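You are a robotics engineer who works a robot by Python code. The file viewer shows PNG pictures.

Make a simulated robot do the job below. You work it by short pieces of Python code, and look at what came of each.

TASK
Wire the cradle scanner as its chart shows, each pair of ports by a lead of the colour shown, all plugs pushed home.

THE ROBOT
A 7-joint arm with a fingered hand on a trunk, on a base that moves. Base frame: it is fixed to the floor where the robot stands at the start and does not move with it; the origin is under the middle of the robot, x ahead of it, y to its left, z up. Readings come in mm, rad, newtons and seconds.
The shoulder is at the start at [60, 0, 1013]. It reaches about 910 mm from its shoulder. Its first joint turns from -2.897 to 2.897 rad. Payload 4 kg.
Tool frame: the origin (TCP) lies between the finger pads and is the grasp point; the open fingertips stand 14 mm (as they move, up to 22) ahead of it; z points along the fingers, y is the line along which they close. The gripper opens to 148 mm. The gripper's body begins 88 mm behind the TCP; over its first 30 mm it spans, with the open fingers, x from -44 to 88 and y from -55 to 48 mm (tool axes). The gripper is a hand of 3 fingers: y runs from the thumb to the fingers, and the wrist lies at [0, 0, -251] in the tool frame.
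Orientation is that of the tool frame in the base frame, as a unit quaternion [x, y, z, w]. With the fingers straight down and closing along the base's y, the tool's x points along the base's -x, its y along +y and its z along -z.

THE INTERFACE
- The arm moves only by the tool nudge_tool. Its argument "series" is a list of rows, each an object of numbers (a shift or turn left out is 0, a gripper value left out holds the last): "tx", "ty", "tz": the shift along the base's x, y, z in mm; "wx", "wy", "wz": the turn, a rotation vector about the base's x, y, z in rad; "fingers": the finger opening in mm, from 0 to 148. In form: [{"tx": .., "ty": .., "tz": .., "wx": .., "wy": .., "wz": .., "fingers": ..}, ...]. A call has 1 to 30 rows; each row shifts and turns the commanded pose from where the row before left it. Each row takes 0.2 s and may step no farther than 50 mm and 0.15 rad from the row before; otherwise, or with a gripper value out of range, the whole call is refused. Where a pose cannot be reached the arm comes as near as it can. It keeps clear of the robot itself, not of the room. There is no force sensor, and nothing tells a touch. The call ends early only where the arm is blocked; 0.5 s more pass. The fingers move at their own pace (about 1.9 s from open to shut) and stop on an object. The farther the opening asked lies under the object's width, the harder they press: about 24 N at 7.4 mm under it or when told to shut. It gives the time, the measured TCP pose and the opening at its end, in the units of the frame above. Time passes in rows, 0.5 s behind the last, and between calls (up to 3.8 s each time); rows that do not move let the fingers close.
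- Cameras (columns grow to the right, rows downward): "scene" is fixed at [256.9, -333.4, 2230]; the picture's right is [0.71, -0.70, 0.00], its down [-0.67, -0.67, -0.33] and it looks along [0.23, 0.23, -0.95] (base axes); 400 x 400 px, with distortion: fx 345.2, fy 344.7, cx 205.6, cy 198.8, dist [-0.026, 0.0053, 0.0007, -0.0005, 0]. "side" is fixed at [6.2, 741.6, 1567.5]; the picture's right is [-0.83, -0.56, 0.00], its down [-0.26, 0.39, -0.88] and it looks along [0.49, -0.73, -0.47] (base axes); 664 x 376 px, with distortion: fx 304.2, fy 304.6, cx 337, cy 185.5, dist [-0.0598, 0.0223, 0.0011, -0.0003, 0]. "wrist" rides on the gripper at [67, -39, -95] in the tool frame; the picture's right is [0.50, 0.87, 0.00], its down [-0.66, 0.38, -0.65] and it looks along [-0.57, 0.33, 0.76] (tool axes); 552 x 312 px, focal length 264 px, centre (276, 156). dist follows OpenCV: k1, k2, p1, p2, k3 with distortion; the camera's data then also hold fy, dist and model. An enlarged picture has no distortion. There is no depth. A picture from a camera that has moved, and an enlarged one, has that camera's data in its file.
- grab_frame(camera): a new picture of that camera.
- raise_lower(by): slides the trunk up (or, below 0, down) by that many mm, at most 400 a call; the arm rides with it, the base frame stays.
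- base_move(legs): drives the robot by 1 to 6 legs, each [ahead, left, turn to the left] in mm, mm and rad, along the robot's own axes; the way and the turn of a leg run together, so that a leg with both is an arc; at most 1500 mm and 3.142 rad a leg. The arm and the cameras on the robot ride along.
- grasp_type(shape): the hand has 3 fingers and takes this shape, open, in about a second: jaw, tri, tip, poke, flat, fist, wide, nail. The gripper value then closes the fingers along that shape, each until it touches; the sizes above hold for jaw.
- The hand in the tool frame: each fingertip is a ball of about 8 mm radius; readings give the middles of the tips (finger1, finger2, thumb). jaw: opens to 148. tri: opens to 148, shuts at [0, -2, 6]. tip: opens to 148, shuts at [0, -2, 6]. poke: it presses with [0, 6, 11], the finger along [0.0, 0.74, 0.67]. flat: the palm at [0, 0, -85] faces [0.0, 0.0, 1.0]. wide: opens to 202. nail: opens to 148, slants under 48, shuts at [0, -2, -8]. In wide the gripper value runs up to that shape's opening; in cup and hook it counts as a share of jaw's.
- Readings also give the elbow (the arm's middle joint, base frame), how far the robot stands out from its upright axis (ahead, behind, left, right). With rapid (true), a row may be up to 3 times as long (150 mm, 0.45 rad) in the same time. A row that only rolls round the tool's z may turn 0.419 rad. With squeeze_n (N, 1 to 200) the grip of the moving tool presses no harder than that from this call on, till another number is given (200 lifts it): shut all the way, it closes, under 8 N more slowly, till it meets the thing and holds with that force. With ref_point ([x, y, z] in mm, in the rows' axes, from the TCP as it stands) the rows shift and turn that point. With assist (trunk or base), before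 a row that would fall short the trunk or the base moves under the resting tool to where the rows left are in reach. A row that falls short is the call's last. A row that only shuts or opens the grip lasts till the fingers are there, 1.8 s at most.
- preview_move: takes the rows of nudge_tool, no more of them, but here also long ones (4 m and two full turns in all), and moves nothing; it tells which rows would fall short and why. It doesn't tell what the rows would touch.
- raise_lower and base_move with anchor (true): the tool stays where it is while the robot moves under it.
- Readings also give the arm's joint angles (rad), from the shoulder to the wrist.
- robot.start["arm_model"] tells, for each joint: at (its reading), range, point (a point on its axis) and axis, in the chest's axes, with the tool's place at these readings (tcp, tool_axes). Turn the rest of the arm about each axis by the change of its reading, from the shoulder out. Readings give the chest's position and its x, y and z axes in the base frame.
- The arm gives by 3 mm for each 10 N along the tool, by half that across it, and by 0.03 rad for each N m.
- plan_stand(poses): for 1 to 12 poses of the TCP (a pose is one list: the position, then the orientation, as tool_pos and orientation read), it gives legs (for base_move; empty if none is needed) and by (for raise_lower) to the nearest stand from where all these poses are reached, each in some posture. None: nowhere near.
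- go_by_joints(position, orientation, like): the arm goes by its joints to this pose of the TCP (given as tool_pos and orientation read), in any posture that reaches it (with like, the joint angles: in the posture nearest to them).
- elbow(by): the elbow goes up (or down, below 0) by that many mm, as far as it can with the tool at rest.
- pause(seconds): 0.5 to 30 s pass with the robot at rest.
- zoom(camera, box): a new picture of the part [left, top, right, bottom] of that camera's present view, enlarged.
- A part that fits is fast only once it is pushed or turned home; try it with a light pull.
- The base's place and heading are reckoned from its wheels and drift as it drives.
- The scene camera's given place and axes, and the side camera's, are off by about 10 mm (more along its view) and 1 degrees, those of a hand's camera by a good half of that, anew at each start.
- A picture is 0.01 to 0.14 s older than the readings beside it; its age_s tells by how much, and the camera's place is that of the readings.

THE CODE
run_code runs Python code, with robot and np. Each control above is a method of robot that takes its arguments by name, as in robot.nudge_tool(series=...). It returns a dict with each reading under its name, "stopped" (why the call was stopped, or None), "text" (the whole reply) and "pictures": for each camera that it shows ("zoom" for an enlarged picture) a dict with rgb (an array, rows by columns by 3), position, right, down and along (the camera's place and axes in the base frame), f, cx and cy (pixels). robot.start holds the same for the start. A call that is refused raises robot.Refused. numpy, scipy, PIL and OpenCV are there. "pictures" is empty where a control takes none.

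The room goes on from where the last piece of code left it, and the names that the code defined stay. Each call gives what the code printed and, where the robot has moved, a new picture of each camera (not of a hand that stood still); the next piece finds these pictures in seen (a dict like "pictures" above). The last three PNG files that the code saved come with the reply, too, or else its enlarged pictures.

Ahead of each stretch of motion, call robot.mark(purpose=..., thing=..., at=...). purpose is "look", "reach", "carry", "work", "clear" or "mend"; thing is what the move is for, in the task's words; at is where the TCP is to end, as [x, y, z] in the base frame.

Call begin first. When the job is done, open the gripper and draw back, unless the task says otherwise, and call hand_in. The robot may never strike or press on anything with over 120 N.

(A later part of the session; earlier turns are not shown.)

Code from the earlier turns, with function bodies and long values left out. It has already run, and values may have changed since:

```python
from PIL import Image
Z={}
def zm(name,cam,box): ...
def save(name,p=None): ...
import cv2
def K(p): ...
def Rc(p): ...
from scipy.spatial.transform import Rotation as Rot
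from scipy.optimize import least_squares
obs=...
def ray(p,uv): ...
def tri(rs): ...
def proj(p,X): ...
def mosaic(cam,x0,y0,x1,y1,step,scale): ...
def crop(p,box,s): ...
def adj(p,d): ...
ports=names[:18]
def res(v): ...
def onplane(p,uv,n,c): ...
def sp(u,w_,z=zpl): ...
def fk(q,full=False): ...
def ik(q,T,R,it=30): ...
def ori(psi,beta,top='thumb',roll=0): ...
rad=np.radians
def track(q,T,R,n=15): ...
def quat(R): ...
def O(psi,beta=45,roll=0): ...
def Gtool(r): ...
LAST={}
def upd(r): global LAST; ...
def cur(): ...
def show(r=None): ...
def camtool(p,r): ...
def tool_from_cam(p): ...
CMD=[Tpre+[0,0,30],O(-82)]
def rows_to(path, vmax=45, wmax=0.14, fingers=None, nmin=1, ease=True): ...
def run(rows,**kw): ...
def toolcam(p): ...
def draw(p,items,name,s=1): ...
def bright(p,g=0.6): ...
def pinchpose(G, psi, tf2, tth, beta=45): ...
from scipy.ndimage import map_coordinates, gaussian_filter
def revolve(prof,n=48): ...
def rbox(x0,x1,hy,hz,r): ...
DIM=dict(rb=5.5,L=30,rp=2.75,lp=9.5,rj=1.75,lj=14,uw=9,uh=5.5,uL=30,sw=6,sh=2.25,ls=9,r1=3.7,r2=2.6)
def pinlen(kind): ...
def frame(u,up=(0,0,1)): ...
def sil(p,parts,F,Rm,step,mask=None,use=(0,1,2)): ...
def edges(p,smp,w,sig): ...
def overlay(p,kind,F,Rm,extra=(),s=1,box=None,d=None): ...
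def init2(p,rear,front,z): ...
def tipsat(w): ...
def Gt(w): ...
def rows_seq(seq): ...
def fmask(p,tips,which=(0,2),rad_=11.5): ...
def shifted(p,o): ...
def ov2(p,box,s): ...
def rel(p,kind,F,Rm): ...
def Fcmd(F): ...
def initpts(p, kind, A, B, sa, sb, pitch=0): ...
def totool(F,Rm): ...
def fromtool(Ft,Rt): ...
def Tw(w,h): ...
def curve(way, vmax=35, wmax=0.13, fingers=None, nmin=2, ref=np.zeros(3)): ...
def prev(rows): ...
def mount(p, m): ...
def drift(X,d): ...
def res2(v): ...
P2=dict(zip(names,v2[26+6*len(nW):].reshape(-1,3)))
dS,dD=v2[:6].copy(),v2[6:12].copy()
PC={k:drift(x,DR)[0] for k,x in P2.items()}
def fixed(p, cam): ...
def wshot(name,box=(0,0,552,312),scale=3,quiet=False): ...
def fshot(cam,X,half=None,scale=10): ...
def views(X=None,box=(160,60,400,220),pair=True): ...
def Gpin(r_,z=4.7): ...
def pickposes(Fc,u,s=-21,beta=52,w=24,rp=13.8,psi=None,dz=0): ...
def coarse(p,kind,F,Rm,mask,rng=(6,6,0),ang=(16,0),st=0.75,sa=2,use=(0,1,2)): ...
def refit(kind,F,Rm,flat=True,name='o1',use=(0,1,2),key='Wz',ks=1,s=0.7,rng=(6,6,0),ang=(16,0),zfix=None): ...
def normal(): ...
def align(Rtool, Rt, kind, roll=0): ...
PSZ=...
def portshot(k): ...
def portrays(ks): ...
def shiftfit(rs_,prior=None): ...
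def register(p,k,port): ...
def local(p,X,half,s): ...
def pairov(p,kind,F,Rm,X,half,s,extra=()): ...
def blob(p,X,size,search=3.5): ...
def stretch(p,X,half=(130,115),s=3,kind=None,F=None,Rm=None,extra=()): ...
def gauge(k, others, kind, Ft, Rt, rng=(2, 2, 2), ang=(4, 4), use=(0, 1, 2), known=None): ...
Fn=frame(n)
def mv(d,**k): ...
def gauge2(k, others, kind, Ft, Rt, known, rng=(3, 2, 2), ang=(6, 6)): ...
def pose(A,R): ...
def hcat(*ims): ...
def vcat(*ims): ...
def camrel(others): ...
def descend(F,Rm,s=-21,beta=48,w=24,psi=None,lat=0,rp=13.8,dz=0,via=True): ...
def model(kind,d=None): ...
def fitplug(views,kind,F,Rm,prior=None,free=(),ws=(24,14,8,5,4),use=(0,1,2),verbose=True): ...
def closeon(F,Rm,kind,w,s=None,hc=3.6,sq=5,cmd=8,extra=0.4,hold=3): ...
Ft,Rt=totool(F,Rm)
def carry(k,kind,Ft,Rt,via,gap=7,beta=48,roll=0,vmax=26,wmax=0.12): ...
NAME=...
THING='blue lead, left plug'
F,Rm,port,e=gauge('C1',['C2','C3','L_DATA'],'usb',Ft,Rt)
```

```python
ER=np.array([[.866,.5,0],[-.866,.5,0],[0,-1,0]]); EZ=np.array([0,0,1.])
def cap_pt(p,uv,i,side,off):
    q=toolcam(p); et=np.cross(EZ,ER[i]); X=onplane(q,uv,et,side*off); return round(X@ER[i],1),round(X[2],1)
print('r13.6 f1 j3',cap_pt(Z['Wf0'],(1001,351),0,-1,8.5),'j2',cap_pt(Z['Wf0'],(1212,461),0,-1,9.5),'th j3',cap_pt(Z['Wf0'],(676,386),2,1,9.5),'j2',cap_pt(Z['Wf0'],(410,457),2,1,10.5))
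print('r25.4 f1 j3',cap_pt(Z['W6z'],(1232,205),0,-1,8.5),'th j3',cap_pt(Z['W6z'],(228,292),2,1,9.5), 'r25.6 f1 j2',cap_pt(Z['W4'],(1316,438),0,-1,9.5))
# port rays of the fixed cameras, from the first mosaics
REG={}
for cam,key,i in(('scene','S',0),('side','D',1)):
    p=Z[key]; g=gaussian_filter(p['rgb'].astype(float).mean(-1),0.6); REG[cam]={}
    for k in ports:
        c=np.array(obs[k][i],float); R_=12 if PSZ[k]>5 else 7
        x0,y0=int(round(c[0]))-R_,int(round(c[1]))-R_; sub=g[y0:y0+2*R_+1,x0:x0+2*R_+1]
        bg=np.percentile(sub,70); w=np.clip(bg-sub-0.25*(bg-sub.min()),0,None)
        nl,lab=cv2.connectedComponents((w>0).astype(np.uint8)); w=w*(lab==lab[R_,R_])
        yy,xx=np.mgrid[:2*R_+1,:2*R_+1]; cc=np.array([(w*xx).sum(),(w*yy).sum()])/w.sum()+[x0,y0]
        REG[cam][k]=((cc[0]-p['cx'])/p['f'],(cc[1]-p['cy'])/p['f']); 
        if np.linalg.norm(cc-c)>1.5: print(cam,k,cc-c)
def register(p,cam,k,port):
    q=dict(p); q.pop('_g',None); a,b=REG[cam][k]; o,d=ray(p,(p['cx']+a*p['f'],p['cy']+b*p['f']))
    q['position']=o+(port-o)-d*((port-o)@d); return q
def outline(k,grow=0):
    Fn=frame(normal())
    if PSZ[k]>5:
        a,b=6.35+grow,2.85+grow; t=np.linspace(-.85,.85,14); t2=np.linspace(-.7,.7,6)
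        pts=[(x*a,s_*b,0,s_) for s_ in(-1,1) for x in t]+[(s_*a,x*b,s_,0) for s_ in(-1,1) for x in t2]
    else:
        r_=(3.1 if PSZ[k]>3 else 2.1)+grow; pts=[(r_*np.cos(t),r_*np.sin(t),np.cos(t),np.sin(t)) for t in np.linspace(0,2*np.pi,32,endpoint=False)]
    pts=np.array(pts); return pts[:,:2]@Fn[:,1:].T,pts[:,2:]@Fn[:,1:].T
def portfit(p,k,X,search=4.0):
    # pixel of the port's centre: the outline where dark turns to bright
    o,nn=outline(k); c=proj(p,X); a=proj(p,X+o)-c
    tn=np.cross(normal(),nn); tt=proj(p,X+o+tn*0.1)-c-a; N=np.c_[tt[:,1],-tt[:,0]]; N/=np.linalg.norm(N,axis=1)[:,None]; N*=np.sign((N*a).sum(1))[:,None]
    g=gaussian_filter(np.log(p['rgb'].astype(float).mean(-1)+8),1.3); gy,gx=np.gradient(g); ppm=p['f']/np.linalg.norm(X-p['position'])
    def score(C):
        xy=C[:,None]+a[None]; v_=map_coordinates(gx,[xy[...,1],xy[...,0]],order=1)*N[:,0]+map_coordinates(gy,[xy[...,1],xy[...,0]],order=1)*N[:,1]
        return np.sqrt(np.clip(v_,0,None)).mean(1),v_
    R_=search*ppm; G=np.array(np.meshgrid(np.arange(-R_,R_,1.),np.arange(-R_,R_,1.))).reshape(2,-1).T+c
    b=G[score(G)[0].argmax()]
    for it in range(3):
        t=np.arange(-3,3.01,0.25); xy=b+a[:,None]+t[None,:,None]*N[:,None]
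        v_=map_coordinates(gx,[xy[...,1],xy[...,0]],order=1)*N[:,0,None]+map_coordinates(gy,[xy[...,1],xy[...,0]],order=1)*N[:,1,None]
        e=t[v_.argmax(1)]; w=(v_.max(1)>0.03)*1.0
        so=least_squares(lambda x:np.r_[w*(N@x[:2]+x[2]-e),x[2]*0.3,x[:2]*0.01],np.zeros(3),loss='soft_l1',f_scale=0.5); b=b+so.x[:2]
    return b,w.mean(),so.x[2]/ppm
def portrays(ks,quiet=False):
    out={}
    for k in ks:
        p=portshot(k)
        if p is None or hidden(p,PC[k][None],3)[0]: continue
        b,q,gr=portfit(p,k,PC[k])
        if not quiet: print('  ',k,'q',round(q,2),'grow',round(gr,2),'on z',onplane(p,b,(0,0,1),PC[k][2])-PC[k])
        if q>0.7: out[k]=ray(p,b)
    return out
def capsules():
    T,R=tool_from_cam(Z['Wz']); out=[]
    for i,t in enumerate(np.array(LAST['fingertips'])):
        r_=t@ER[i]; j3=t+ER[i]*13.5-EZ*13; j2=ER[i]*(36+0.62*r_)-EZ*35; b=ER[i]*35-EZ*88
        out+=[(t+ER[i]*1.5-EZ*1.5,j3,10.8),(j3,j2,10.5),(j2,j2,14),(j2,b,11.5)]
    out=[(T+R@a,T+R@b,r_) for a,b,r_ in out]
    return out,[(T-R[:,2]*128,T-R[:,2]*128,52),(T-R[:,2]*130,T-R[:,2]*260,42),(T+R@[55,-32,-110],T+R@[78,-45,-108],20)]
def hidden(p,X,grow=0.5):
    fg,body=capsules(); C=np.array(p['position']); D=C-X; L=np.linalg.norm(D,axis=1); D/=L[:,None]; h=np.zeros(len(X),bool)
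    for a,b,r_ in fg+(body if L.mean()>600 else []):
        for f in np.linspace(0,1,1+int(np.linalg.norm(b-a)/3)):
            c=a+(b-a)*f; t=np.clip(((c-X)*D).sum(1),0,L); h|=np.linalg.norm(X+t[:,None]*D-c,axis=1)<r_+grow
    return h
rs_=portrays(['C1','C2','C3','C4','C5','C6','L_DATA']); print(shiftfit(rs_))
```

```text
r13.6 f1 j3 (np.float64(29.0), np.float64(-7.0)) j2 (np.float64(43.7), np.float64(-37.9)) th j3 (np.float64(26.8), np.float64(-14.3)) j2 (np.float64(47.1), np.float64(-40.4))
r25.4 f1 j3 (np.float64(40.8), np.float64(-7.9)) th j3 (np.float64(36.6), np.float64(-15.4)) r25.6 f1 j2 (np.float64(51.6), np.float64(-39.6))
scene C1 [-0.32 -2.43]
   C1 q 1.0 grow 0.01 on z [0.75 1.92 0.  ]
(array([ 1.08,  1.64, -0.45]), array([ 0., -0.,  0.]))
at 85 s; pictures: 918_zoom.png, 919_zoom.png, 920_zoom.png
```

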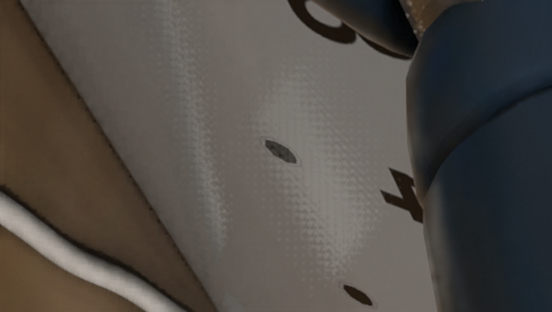

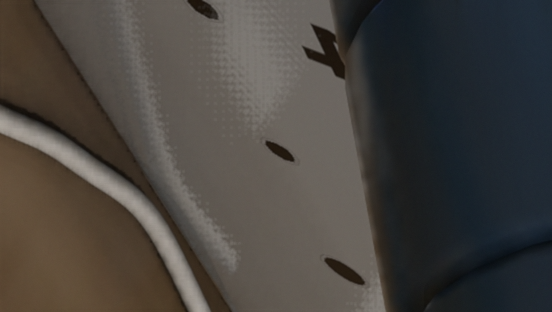

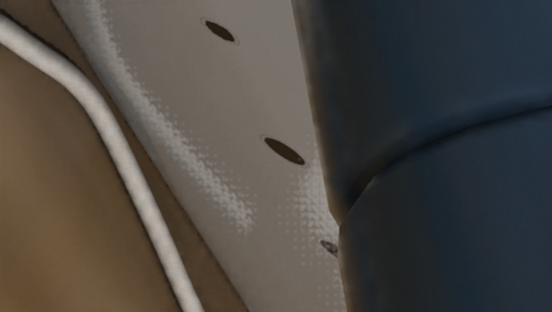

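```python
S_=adj(Z['S'],dS)
for k in('C1','C2','C3','L_DATA','R_DATA'):
    a,b=REG['scene'][k]; print(k,np.array([S_['cx']+a*S_['f'],S_['cy']+b*S_['f']])-proj(S_,P2[k]))
def capsules():
    T,R=tool_from_cam(Z['Wz']); out=[]
    for i,t in enumerate(np.array(LAST['fingertips'])):
        r_=t@ER[i]; j3=t+ER[i]*14-EZ*(14 if i<2 else 17); j2=ER[i]*(35.5+0.65*r_)-EZ*39; b=ER[i]*35-EZ*88
        out+=[(t+ER[i]*1.5-EZ*1.5,j3,10.5),(j3,j2,10),(j2,j2,13),(j2,b,10.5)]
    out=[(T+R@a,T+R@b,r_) for a,b,r_ in out]
    return out,[(T-R[:,2]*128,T-R[:,2]*128,52),(T-R[:,2]*130,T-R[:,2]*260,42),(T+R@[55,-32,-110],T+R@[78,-45,-108],20)]
def portrays(ks,quiet=False):
    out={}
    for k in ks:
        p=portshot(k)
        if p is None: continue
        b,q,gr=portfit(p,k,PC[k])
        ok=q>0.8 and abs(gr)<0.2
        if not quiet: print('  ',k,'q',round(q,2),'grow',round(gr,2),'on z',onplane(p,b,(0,0,1),PC[k][2])-PC[k],'' if ok else 'DROP')
        if ok: out[k]=ray(p,b)
    return out
def shiftfit(rs_,prior=None,key=None):
    # shift of the port map; a small turn about z and tilt are allowed
    if not rs_: return prior[0],np.zeros(1)
    c=PC[key or list(rs_)[0]]
    def f(x):
        Rr=Rot.from_rotvec([x[3],0,x[4]]).as_matrix()
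        r=[np.cross(c+Rr@(PC[k]-c)+x[:3]-o,d)/0.15 for k,(o,d) in rs_.items()]+[x[3:]/0.003]
        r.append((x[:3]-prior[0])/prior[1] if prior is not None else x[:3]/6)
        return np.concatenate(r)
    so=least_squares(f,np.zeros(5),loss='soft_l1',f_scale=2); return so.x[:3],so.fun
def like(p,col):
    a=gaussian_filter(p['rgb'].astype(float),(1,1,0))+6; R_,G_,B_=a[...,0],a[...,1],a[...,2]
    return {'B':(B_-G_)/(B_+G_)/0.2,'R':(R_-G_)/(R_+G_)/0.3,'Y':(G_-B_)/(G_+B_)/0.36}[col]
def occmask(p,kind,F,Rm,grow):
    # pixels at which the hand stands before the plug's outline
    pa=model(kind); smp,_=sil(p,pa,F,Rm,2,None,(0,1,2)); m=np.zeros(p['rgb'].shape[:2],np.uint8)
    if not smp: return m
    X=F+np.array([pa[i][a]*(1-f)+pa[i][b]*f for i,a,b,f,_,_ in smp])@Rm.T; h=hidden(p,X,grow); ppm=p['f']/np.linalg.norm(F-p['position'])
    for s_,hh in zip(smp,h):
        if hh: cv2.circle(m,(int(s_[4][0]),int(s_[4][1])),max(2,int(ppm*1.0)),1,-1)
    return m
def gauge(k,others,kind,Ft,Rt,rng=(2,2,2),ang=(4,4),known=None,seated=False,multi=True,fresh=True):
    if fresh:
        views(X=PC[k]-normal()*15,pair=False); gauge.rs=portrays(([] if seated else [k])+others)
    rs_=gauge.rs; use=(0,2) if seated else (0,1,2)
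    sh,fun=shiftfit(rs_,prior=known,key=k); port=PC[k]+sh
    if k in rs_: o,d=rs_[k]; port=o+d*((port-o)@d)
    p=Z['Wz']; m=fmask(p,LAST['fingertips']); F,Rm=fromtool(Ft,Rt); R0_=Rm.copy(); Fn=frame(normal())
    if rng is not None: F,Rm=coarse(p,kind,F,Rm,m,rng,ang,use=use)
    pr=lambda F_,R_: np.degrees(Rot.from_matrix(R0_.T@R_).as_rotvec())*[0.5*(kind=='usb'),0.5,0.5]
    F,Rm=fitplug([(p,m,1)],kind,F,Rm,prior=pr,ws=(12,8,5,4),use=use)
    def rep(tag):
        e=(F+Rm[:,0]*(0 if seated else pinlen(kind))-port)@Fn
        print(tag,'FACE' if seated else 'TIP','(in,left,up)',e,'yaw,pitch',np.degrees(Rm[:,0]@Fn)[1:],'roll',np.degrees(Rm[:,1]@Fn[:,2]).round(1)); return e
    e=rep('wrist')
    hD=register(Z['hD'],'side',k,port); hS=register(Z['hS'],'scene',k,port)
    if multi:
        vs=[(p,m,1)]+[(q,occmask(q,kind,F,Rm,0.5),0.4) for q in(hD,hS)]
        F,Rm=fitplug(vs,kind,F,Rm,prior=pr,ws=(10,7,5,4),use=use); e=rep('three')
    print('shift',sh,'in tool',totool(F,Rm)[0],totool(F,Rm)[1][:,0]); print(rel(p,kind,F,Rm))
    ims=[pairov(q,kind,F,Rm,X,hf,s_,[[port]]) for q,hf,s_,X in((hD,(56,40),4,F-normal()*4),(hS,(56,53),3,F-normal()*14))]
    c=(F+port)/2
    ims.append(np.vstack([stretch(p,c,(120,80),2),stretch(p,c,(120,80),2,kind,F,Rm,[[port]])]))
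    Image.fromarray(hcat(*ims)).save('o2.png'); Image.fromarray(overlay(p,kind,F,Rm,extra=[[port]],box=(300,100,1100,800),s=0.8)).save('o1.png')
    return F,Rm,port,e
F,Rm,port,e=gauge('C1',['C3','C4','C5','C6'],'usb',Ft,Rt)
```

```text
C1 [-0.87 -0.9 ]
C2 [-0.44 -0.62]
C3 [-0.25 -0.45]
L_DATA [-0.27 -0.5 ]
R_DATA [-0.43 -0.46]
camTCP-cmd [-1.82  0.47  1.74] [ 0.11  0.05 -0.18]
   C1 q 1.0 grow 0.01 on z [0.75 1.92 0.  ] 
   C3 q 1.0 grow 0.04 on z [0.89 1.25 0.  ] 
   C4 q 1.0 grow 0.06 on z [1.   0.73 0.  ] 
   C5 q 1.0 grow 0.01 on z [1.09 0.5  0.  ] 
   C6 q 1.0 grow 0.01 on z [ 1.17 -0.38  0.  ] 
fit n 131 med 0.49 in 0.77 {}
wrist TIP (in,left,up) [-8.97  0.61  6.81] yaw,pitch [ 5.26 11.66] roll 0.1
fit n 182 med 0.64 in 0.73 {}
three TIP (in,left,up) [-9.15  0.83  7.2 ] yaw,pitch [ 5.44 12.05] roll 1.5
shift [0.16 2.43 0.82] in tool [ 5.65  2.51 22.41] [0.76 0.35 0.55]
[[ -8.44  -0.35  18.24]
 [-21.35 -14.77   5.74]
 [-20.02  14.56   5.87]]
at 85 s; pictures: o2.png, o1.png
```

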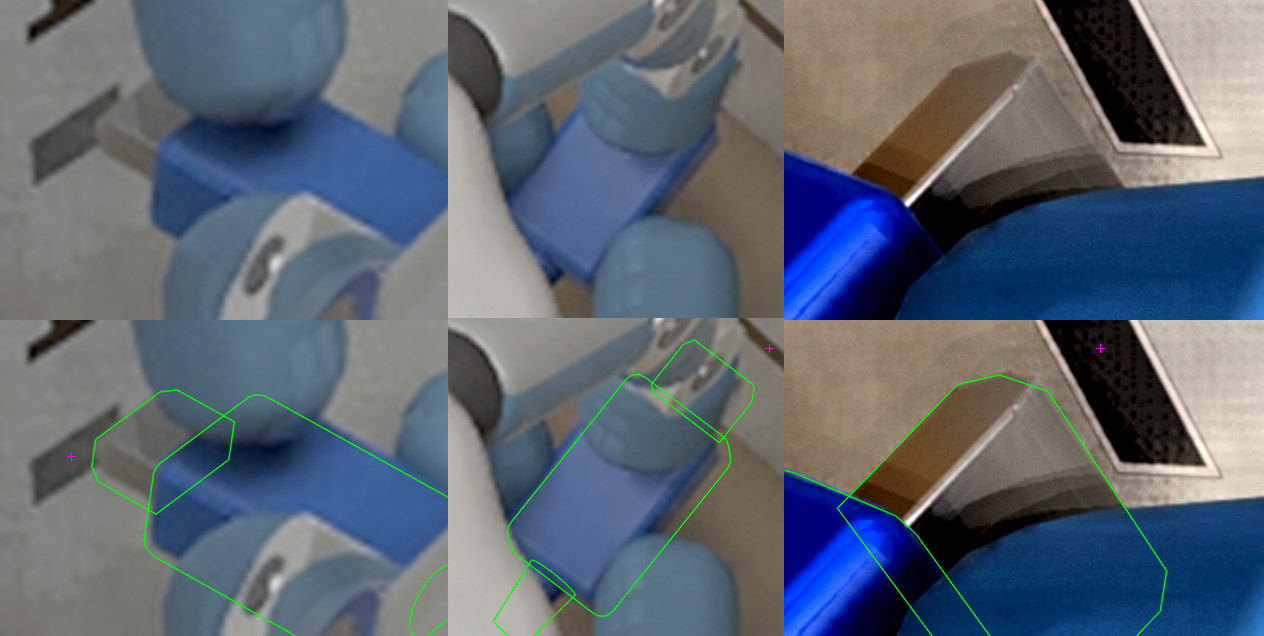

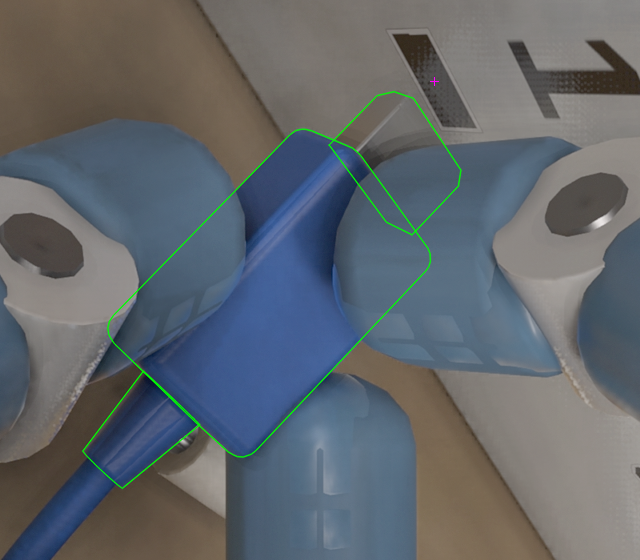

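```python
import inspect
Ft,Rt=totool(F,Rm)
F,Rm,port,e=gauge('C1',['C2','C3','L_DATA'],'usb',Ft,Rt,rng=(2,2,2),ang=(4,6))
show()
```

```text
camTCP-cmd [-1.82  0.47  1.74] [ 0.11  0.05 -0.18]
   C1 q 1.0 grow 0.0 on z [0.75 1.92 0.  ] 
   C2 q 0.48 grow 0.0 on z [-4.9  -0.14  0.  ] DROP
   C3 q 1.0 grow 0.04 on z [0.89 1.23 0.  ] 
fit n 130 med 0.7 in 0.73 {}
wrist TIP (in,left,up) [-9.1   0.83  7.17] yaw,pitch [ 6.11 12.98] roll 1.4
fit n 203 med 0.76 in 0.76 {}
three TIP (in,left,up) [-10.27   2.44   9.9 ] yaw,pitch [ 9.36 18.17] roll 3.5
shift [0.14 2.46 0.88] in tool [ 6.81  1.99 20.58] [0.83 0.32 0.45]
[[ -6.35  -0.6   17.15]
 [-21.57 -14.22   6.5 ]
 [-18.13  14.93   5.78]]
t 77.7 pos [727.2, -4.0, 896.0] w 18.5 tips [[7.6, 5.3, 2.6], [-14.6, 9.8, 6.8], [-0.1, -15.7, 5.6]] q [-15.  35.  27.  83. -66.  42. 135.] elbow [318.9, -216.2, 1171.0] base [47.8, -281.6, -0.004] chest [52.5, -286.7, 913.4]
at 85 s; pictures: o2.png, o1.png
```

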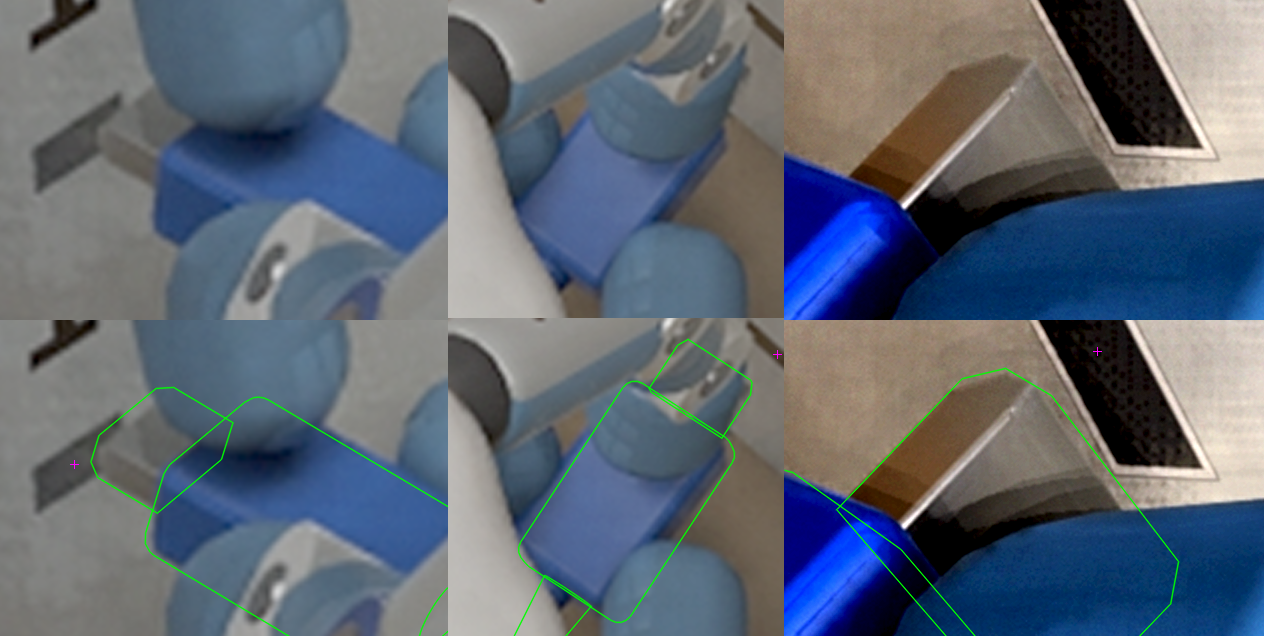

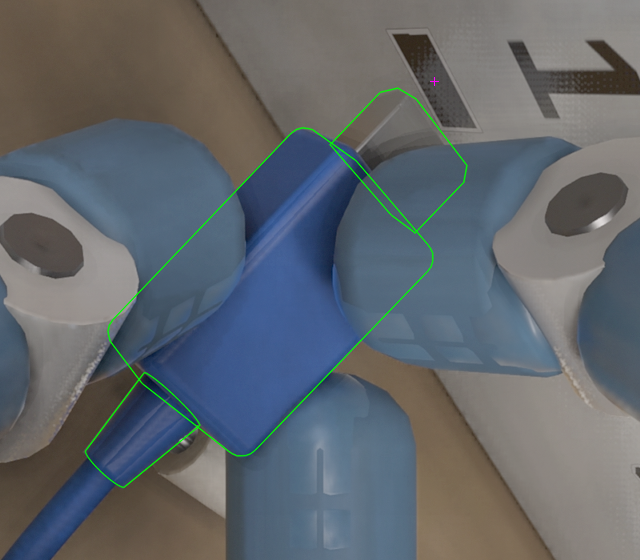

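```python
hD=register(Z['hD'],'side','C1',port); hS=register(Z['hS'],'scene','C1',port)
def grid(q,X,half,s,g=0.7,step=10):
    c=np.round(proj(q,X)).astype(int); box=(c[0]-half[0],c[1]-half[1],c[0]+half[0],c[1]+half[1])
    a=crop(bright(q,g),box,s); im=np.ascontiguousarray(a['rgb'])
    for x in range((box[0]//step+1)*step,box[2],step):
        cv2.line(im,(int((x-box[0])*s),0),(int((x-box[0])*s),6),(255,255,0),1)
        if x%(2*step)==0: cv2.putText(im,str(x),(int((x-box[0])*s)-12,18),0,0.38,(255,255,0),1)
    for y in range((box[1]//step+1)*step,box[3],step):
        cv2.line(im,(0,int((y-box[1])*s)),(6,int((y-box[1])*s)),(255,255,0),1)
        if y%(2*step)==0: cv2.putText(im,str(y),(8,int((y-box[1])*s)+4),0,0.38,(255,255,0),1)
    return im,box
a,b1=grid(hD,F-normal()*8,(70,55),5); b,b2=grid(hS,F-normal()*14,(55,55),5)
print(b1,b2); Image.fromarray(hcat(a,b)).save('o2.png')
```

```text
(np.int64(275), np.int64(132), np.int64(415), np.int64(242)) (np.int64(114), np.int64(162), np.int64(224), np.int64(272))
at 85 s; pictures: o2.png
```

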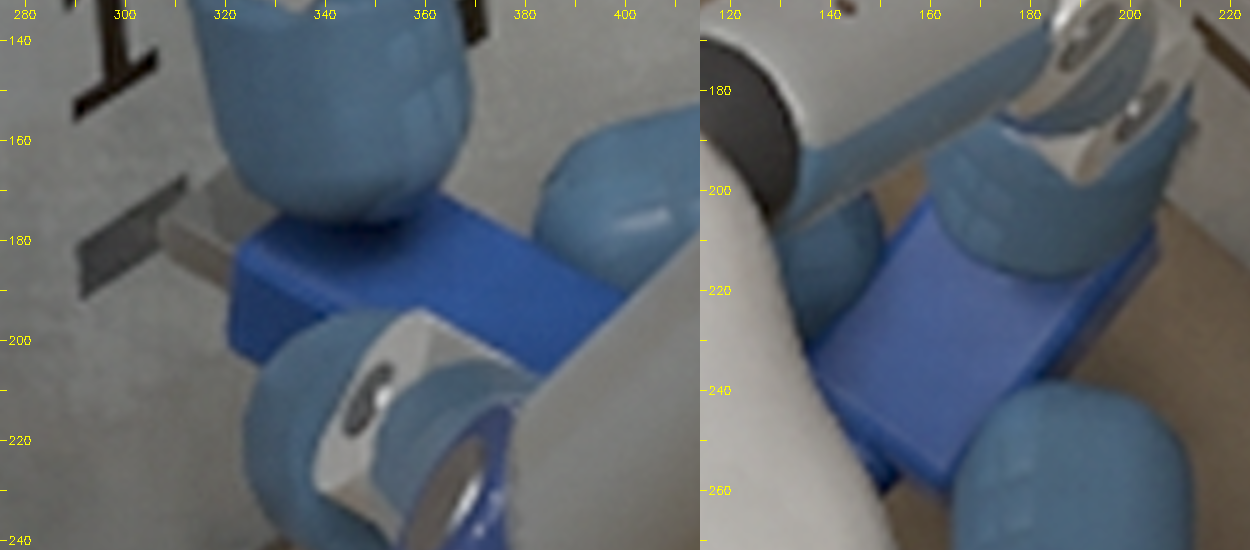

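```python
def pl(p,a,b):
    n_=np.cross(ray(p,a)[1],ray(p,b)[1]); return n_/np.linalg.norm(n_)
sd=lambda x,y:(b1[0]+x/5,b1[1]+y/5); sc=lambda x,y:(b2[0]+(x-700)/5,b2[1]+y/5); wr=lambda x,y:(300+x/0.8,100+y/0.8)
Ns=[pl(hD,sd(440,190),sd(625,293)),pl(hS,sc(920,195),sc(815,350)),pl(hS,sc(1150,228),sc(1035,372)),pl(Z['Wz'],wr(300,130),wr(240,190)),pl(Z['Wz'],wr(355,337),wr(250,450)),pl(Z['Wz'],wr(335,168),wr(165,345))]
u=np.linalg.svd(np.array(Ns))[2][-1]; u*=np.sign(u[0]); print(np.degrees(u@Fn),np.degrees(np.array(Ns)@u))
for N_ in Ns: print(N_@Fn)
# tip corner by two views
for A,B in (((161,215),(1033,60)),):
    pass
p=Z['Wz']; c=(F+port)/2; bx=local(p,c,(120,80),2); print(bx)
w2=lambda x,y:(bx[0]+(x-784)/2,bx[1]+y/2)
for nm,a_,b_ in (('shell top-left front',sd(161,215),w2(1032,62)),('shell bottom-left front',sd(160,245),w2(975,60)),('body front-left-bottom',sd(229,345),wr(300,130)),('body front-left-top',sd(240,247),wr(352,150))):
    X,er=tri([ray(hD,a_),ray(p,b_)]); print(nm,(X-port)@Fn,er)
```

```text
[54.97  7.14 14.49] [-0.37 -2.39  2.1   1.09 -0.58  0.07]
[ 0.08  0.72 -0.69]
[-0.21  0.96  0.17]
[-0.14  0.97  0.19]
[ 0.03  0.89 -0.46]
[ 0.04  0.81 -0.59]
[ 0.02  0.87 -0.5 ]
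(np.float64(686.0525033937503), np.float64(185.62551012215408), np.float64(926.0525033937503), np.float64(345.6255101221541))
shell top-left front [-11.74   7.66  10.78] [np.float64(0.28315862309714623), np.float64(0.2831586230971916)]
shell bottom-left front [-12.39   8.44   8.55] [np.float64(0.10771880845403937), np.float64(0.10771880845408631)]
body front-left-bottom [-19.13   8.63   1.57] [np.float64(0.31996316859229557), np.float64(0.31996316859254714)]
body front-left-top [-21.22   8.47  11.69] [np.float64(0.31613895198235337), np.float64(0.31613895198241826)]
at 85 s; pictures: none, as the robot has not moved
```

```python
p=Z['Wz']; m=fmask(p,LAST['fingertips']); kind='usb'
R0_=frame(u); F0=port+Fn@np.array([-10.5,2.3,9.6])-u*8.8
vs=[(p,m,1)]+[(q,occmask(q,kind,F0,R0_,0.5),0.5) for q in(hD,hS)]
pr=lambda F_,R_: np.degrees(Rot.from_matrix(R0_.T@R_).as_rotvec())*[1,3,3]
F1,R1=fitplug(vs,kind,F0,R0_,prior=pr,ws=(12,9,7,5,4),free=('uw','uh','uL','sw','sh','ur'))
d=fitplug.d; print((F1+R1[:,0]*8.8-port)@Fn,np.degrees(R1[:,0]@Fn),np.degrees(R1[:,1]@Fn[:,2])); print(rel(p,kind,F1,R1))
D0=dict(DIM); DIM.update(d)
ims=[pairov(q,kind,F1,R1,X,hf,s_,[[port]]) for q,hf,s_,X in((hD,(56,40),4,F1-normal()*4),(hS,(56,53),3,F1-normal()*14))]
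c=(F1+port)/2; ims.append(np.vstack([stretch(p,c,(120,80),2),stretch(p,c,(120,80),2,kind,F1,R1,[[port]])]))
Image.fromarray(hcat(*ims)).save('o2.png'); Image.fromarray(overlay(p,kind,F1,R1,extra=[[port]],box=(300,100,1100,800),s=0.8)).save('o1.png'); DIM.update(D0)
```

```text
fit n 183 med 0.48 in 0.85 {'uw': np.float64(8.23), 'uh': np.float64(6.85), 'uL': np.float64(29.72), 'sw': np.float64(4.77), 'sh': np.float64(4.09), 'ur': np.float64(1.93)}
[-10.     2.33   9.35] [54.99  7.07 14.46] -0.7022177182443909
[[ -7.53  -1.32  16.67]
 [-21.4  -15.41   4.86]
 [-19.17  13.86   4.7 ]]
at 85 s; pictures: o2.png, o1.png
```

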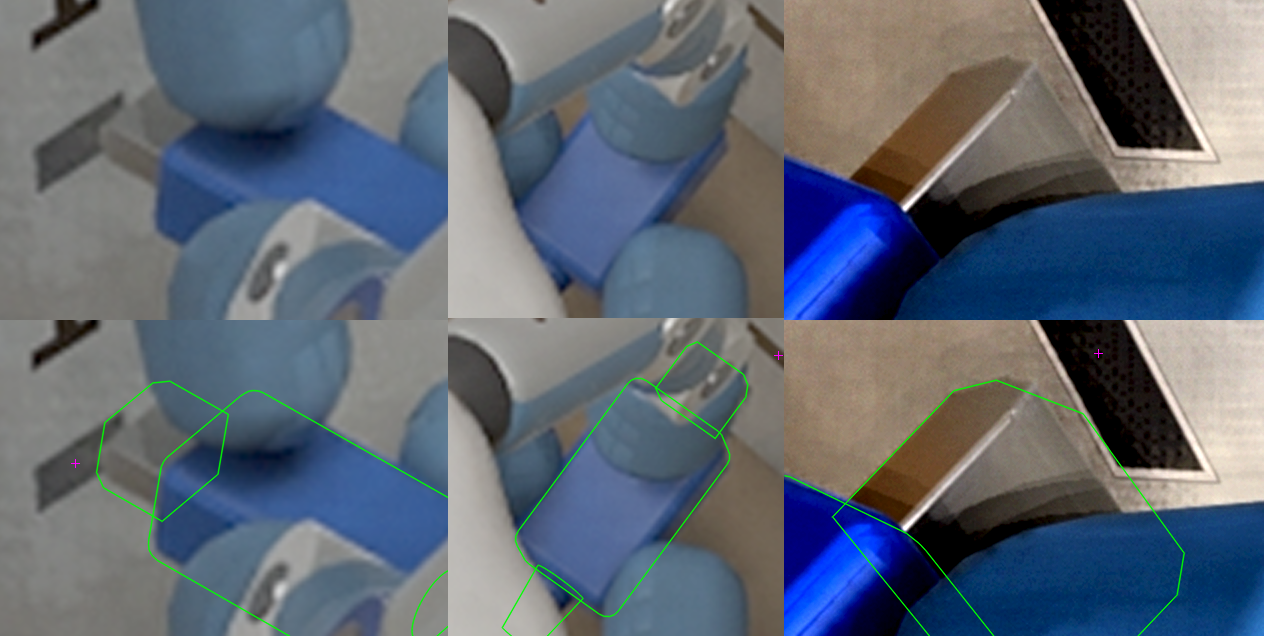

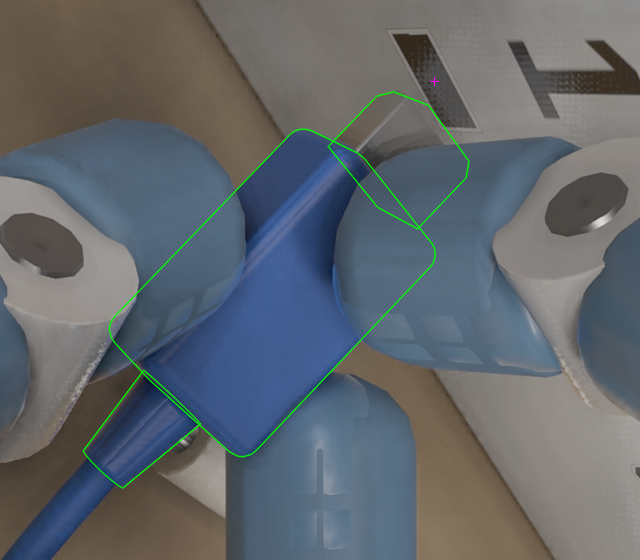

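```python
Ms=[pl(p,w2(1035,66),w2(1120,188)),pl(hD,sd(161,215),sd(232,168)),pl(hS,sc(818,378),sc(945,478)),pl(p,wr(160,370),wr(235,448))]
for M_ in Ms:
    y_=np.cross(M_,u); y_/=np.linalg.norm(y_); y_*=np.sign(y_[1]); print('roll',np.degrees(y_@frame(u)[:,2]).round(1), (M_@frame(u)).round(2))
DIM.update(uw=8.3,uh=6.0,ur=1.3,sw=6,sh=2.25)
F1,R1=fitplug(vs,kind,F0,R0_,prior=pr,ws=(12,9,7,5,4))
print((F1+R1[:,0]*8.8-port)@Fn,np.degrees(R1[:,0]@Fn),np.degrees(R1[:,1]@Fn[:,2])); print(rel(p,kind,F1,R1))
def wire(q,kind,F,Rm,box,s,g=0.7,extra=()):
    a=crop(bright(q,g),box,s); im=np.ascontiguousarray(a['rgb']); d=DIM
    for x0,x1,w_,h_ in ((-d['uL'],0,d['uw']-.38,d['uh']-.38),(0,d['ls'],d['sw']-.2,d['sh']-.2)):
        V=np.array([[x,y*w_,z*h_] for x in(x0,x1) for y in(-1,1) for z in(-1,1)]); uv=proj(a,F+V@Rm.T)
        for i in range(8):
            for j in range(i+1,8):
                if bin(i^j).count('1')==1 and ((i&1) and (j&1) or (i&2 and j&2)): cv2.line(im,tuple((uv[i]*16).astype(int)),tuple((uv[j]*16).astype(int)),(0,255,0),1,cv2.LINE_AA,4)
    return im
Image.fromarray(hcat(wire(hD,kind,F1,R1,b1,5),wire(hS,kind,F1,R1,b2,5))).save('o2.png'); Image.fromarray(wire(p,kind,F1,R1,(400,120,950,750),1)).save('o1.png')
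```

```text
roll 3.2 [-0.95  0.02 -0.31]
roll 7.9 [-0.83  0.08 -0.55]
roll 27.1 [-0.99  0.05 -0.09]
roll -57.3 [-1.    0.06 -0.  ]
fit n 203 med 0.57 in 0.78 {}
[-9.97  2.86 10.53] [54.93  6.97 14.74] 1.1707490870096955
[[ -7.84  -1.87  15.63]
 [-21.75 -15.98   3.88]
 [-19.56  13.29   3.72]]
at 85 s; pictures: o2.png, o1.png
```

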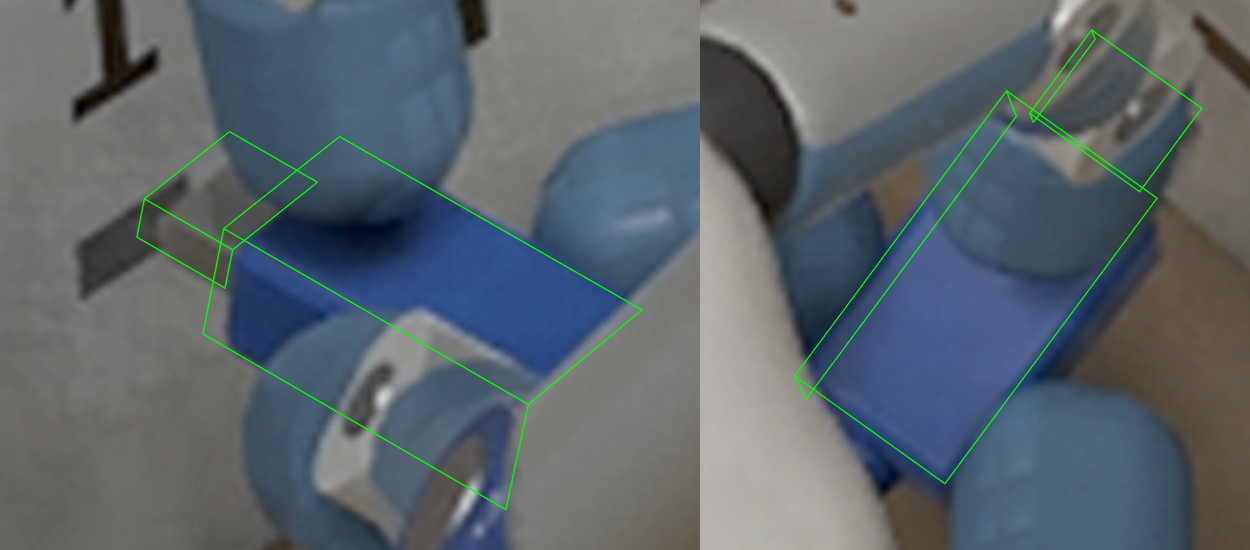

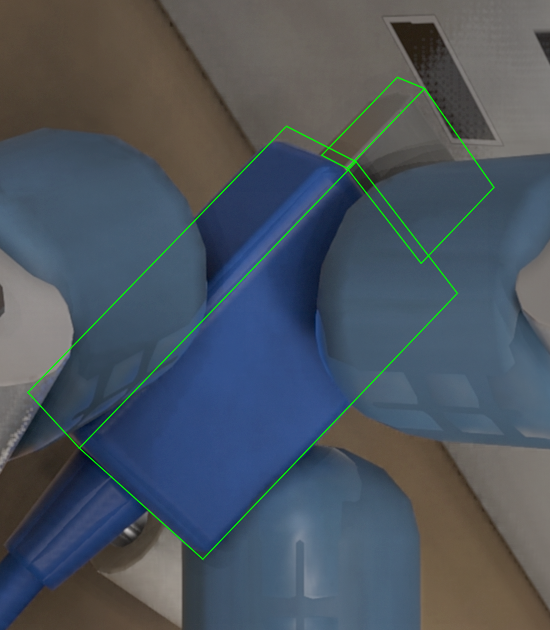

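```python
DIM.update(uw=8.6,uh=5.8,ur=1.6,sw=6,sh=2.25)
Rm=frame(u)@Rot.from_rotvec([rad(3.5),0,0]).as_matrix(); F=port+Fn@np.array([-10.2,2.0,9.1])-u*8.8
Ft,Rt=totool(F,Rm); tip_t=Ft+Rt[:,0]*8.8
def steer(F,Rm,port,kind,goal,pitch=0,yaw=0,keeproll=None):
    # commanded tool pose that brings the held plug's tip to goal (in,left,up from the port), plug at that pitch and yaw
    Ft,Rt=totool(F,Rm); tip_t=Ft+Rt[:,0]*pinlen(kind); tip=F+Rm[:,0]*pinlen(kind)
    Rw=Fn@Rot.from_euler('zy',[yaw,-pitch],degrees=True).as_matrix()
    if kind=='usb': D=Rw@Rm.T
    else:
        ax=np.cross(Rm[:,0],Rw[:,0]); s_=np.linalg.norm(ax); D=Rot.from_rotvec(ax/max(s_,1e-9)*np.arcsin(s_)).as_matrix()
    return CMD[0]+CMD[1]@tip_t+(port+Fn@np.array(goal,float)-tip),D@CMD[1],tip_t
P_,R_,tip_t=steer(F,Rm,port,'usb',(-2.5,0,0),pitch=5)
robot.mark(purpose='carry',thing='blue lead plug to port 1 of the controller',at=(P_-R_@tip_t).tolist())
rows=curve([(P_,R_)],vmax=6,wmax=0.08,ref=tip_t); print(len(rows)); run(rows); show()
F,Rm,port,e=gauge('C1',['C2','C3','L_DATA'],'usb',Ft,Rt,rng=(1.5,1.5,1.5),ang=(2,2))
```

```text
4
cmd [736.23  -2.03 891.3 ] meas-cmd [0.07 0.93 1.5 ] [ 0.17  0.07 -0.11]
t 86.4 pos [736.3, -1.1, 892.8] w 19.6 tips [[10.6, 5.6, 3.1], [-14.9, 8.9, 6.1], [-0.1, -15.7, 5.6]] q [-19.  45.  29.  63. -56.  62. 123.] elbow [352.3, -186.6, 1129.6] base [47.8, -281.6, -0.004] chest [52.5, -286.7, 913.4]
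camTCP-cmd [-0.93  0.63  2.44] [ 0.15 -0.04 -0.14]
   C1 q 0.8 grow -0.03 on z [2.14 0.79 0.  ] DROP
   C2 q 0.42 grow 0.0 on z [-0.42 -8.79  0.  ] DROP
   C3 q 1.0 grow 0.02 on z [ 2.11 -0.93  0.  ] 
fit n 130 med 0.9 in 0.66 {}
wrist TIP (in,left,up) [-2.73  2.5   2.59] yaw,pitch [0.59 9.17] roll -1.4
fit n 188 med 0.95 in 0.7 {}
three TIP (in,left,up) [-2.59  2.07  2.07] yaw,pitch [-0.41  7.89] roll -3.1
shift [1.82 0.07 0.67] in tool [ 7.27  2.83 20.6 ] [0.81 0.36 0.47]
[[ -4.53   1.44  17.39]
 [-22.47 -13.79   6.59]
 [-19.68  14.7    4.39]]
at 88 s; pictures: scene, wrist, side, o2.png, o1.png
```

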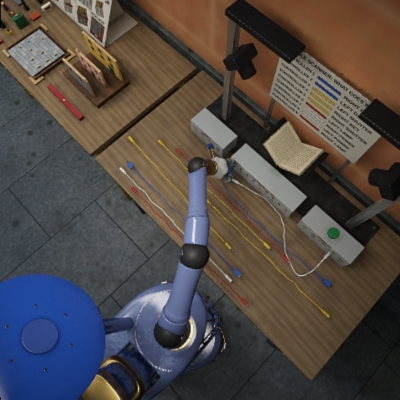

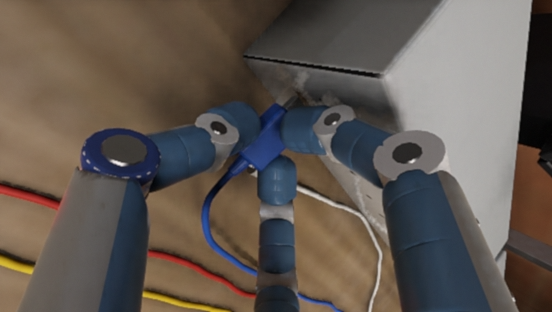

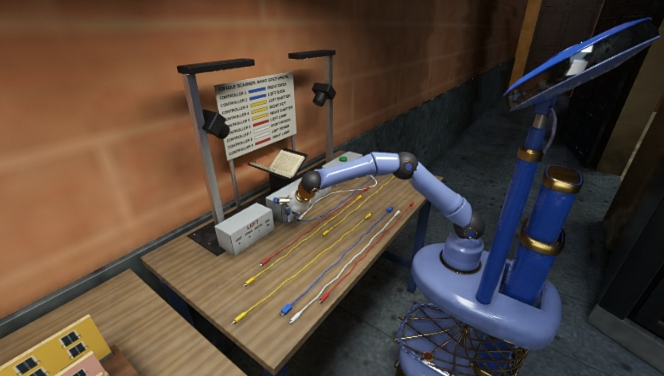

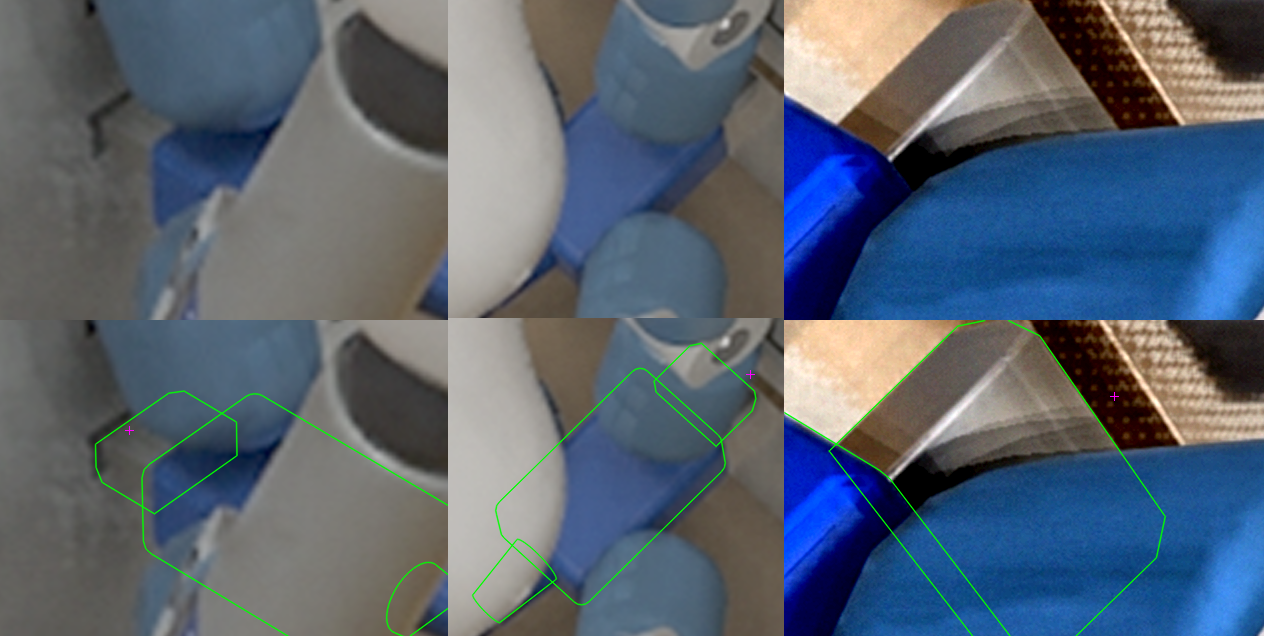

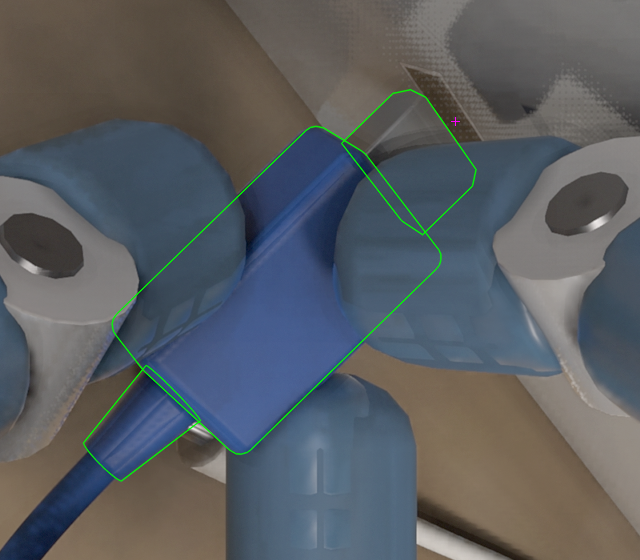

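```python
q=portshot('C1'); b,qq,gr=portfit(q,'C1',PC['C1']); o,d=ray(q,b); port2=o+d*((port-o)@d); print((port2-port)@Fn,qq)
def portov(p,k,port,kind,F,Rm,half=(110,90),s=3):
    ol=port+outline(k)[0]; c=(port+F+Rm[:,0]*pinlen(kind))/2
    return np.hstack([stretch(p,c,half,s),stretch(p,c,half,s,kind,F,Rm,[np.vstack([ol,ol[:1]])])])
Image.fromarray(portov(Z['Wz'],'C1',port2,'usb',F,Rm)).save('o1.png')
```

```text
[ 0.24  0.83 -0.53] 0.8
at 88 s; pictures: o1.png
```

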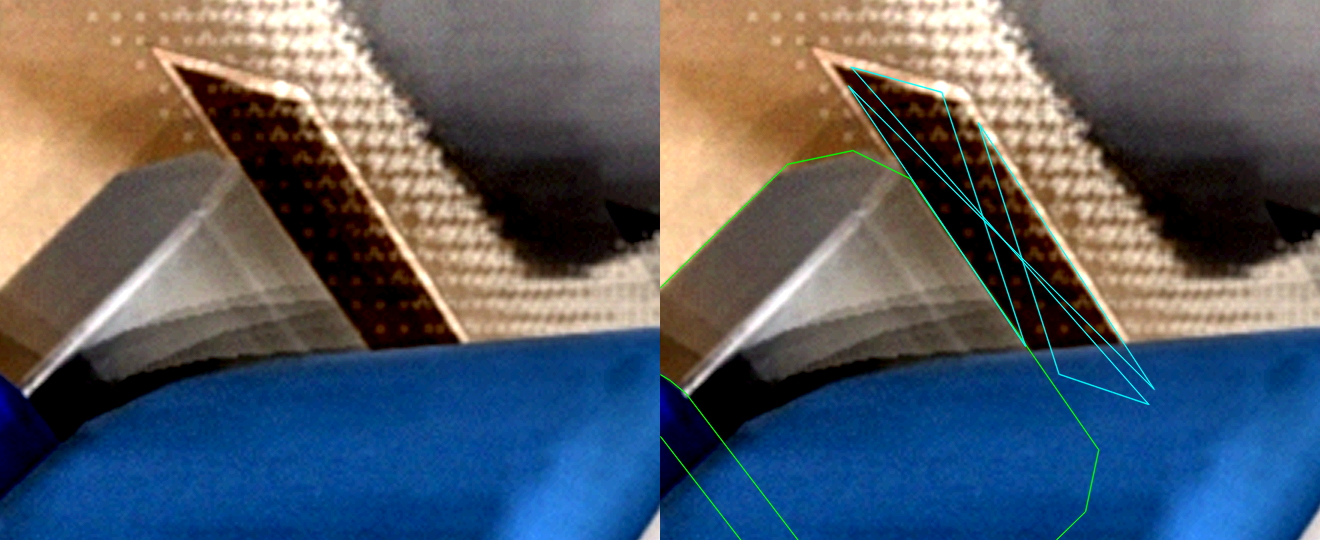

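```python
gauge.rs['C1']=ray(q,b)
Ft,Rt=totool(F,Rm)
F,Rm,port,e=gauge('C1',['C2','C3','L_DATA'],'usb',Ft,Rt,rng=None,fresh=False)
hD=register(Z['hD'],'side','C1',port); hS=register(Z['hS'],'scene','C1',port)
a,b1=grid(hD,F+normal()*4,(35,28),10); b_,b2=grid(hS,F-normal()*14,(55,55),5); print(b1,b2)
Image.fromarray(hcat(a,b_)).save('o1.png')
```

```text
fit n 131 med 0.88 in 0.61 {}
wrist TIP (in,left,up) [-1.96 -0.07  0.94] yaw,pitch [0.68 9.36] roll -3.0
fit n 226 med 0.86 in 0.79 {}
three TIP (in,left,up) [-2.95  2.25  4.16] yaw,pitch [ 4.7  14.68] roll -1.6
shift [1.09 2.63 2.38] in tool [ 8.8   1.88 17.62] [0.88 0.32 0.35]
[[ -2.26   0.04  14.93]
 [-22.65 -13.62   6.72]
 [-17.63  14.47   3.53]]
(np.int64(276), np.int64(155), np.int64(346), np.int64(211)) (np.int64(124), np.int64(155), np.int64(234), np.int64(265))
at 88 s; pictures: o2.png, o1.png
```

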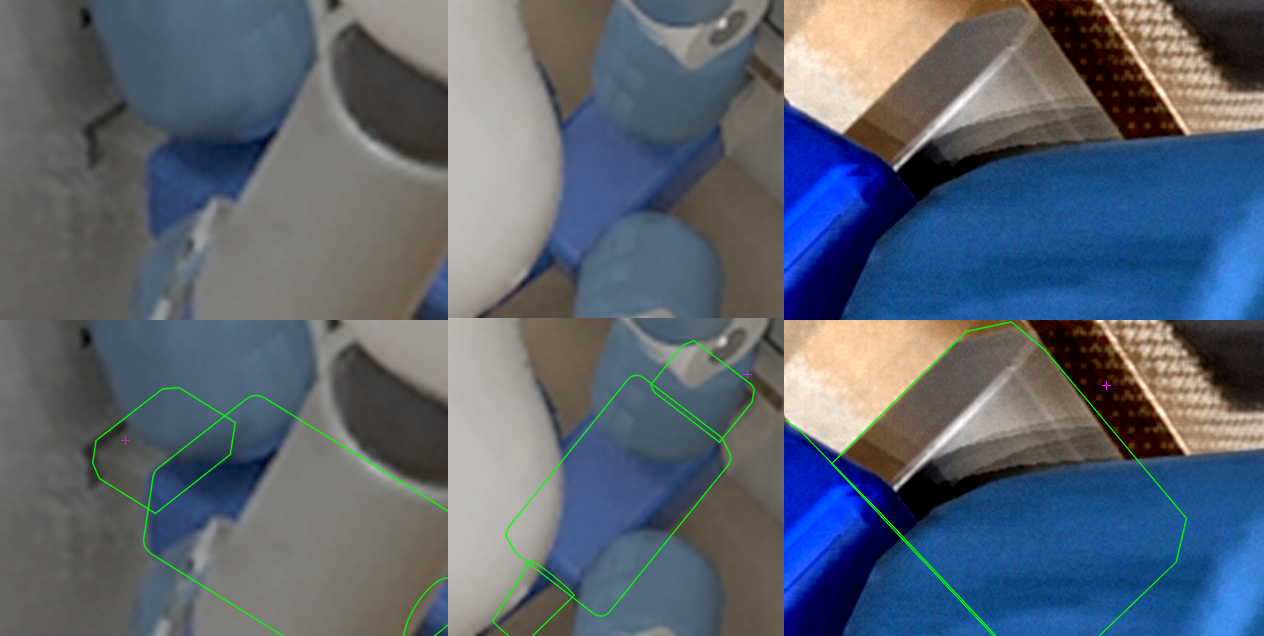

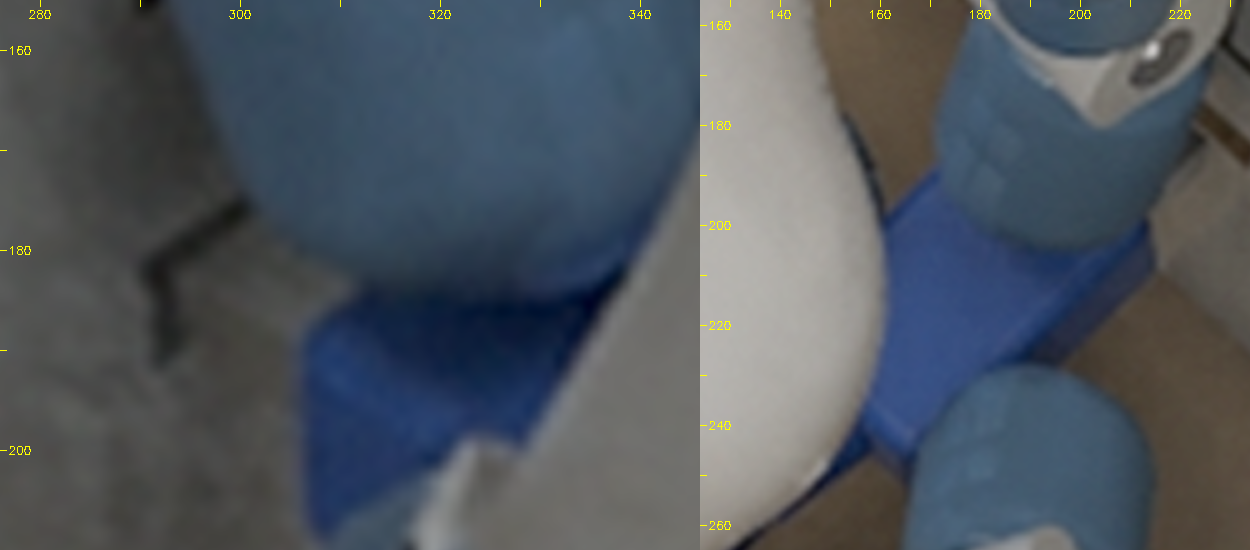

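```python
p=Z['Wz']; sd=lambda x,y:(b1[0]+x/10,b1[1]+y/10); sc=lambda x,y:(b2[0]+(x-700)/5,b2[1]+y/5)
a,b3=grid(p,F-normal()*10,(260,280),2,step=20); print(b3); Image.fromarray(a).save('o1.png')
print(proj(hD,port+Fn@np.array([[0,6.35,2.85],[0,6.35,-2.85]]).T.T@np.eye(3)) if False else [(proj(hD,port+Fn@np.array(v_))-b1[:2])*10 for v_ in ([0,6.35,2.85],[0,6.35,-2.85])],[(proj(hS,port+Fn@np.array(v_))-b2[:2])*5+[700,0] for v_ in ([0,-6.35,2.85],[0,-6.35,-2.85])])
```

```text
(np.int64(439), np.int64(150), np.int64(959), np.int64(710))
[array([130.74, 257.16]), array([141.98, 374.56])] [array([1250.4 ,  139.94]), array([1244.96,  166.88])]
at 88 s; pictures: o1.png
```

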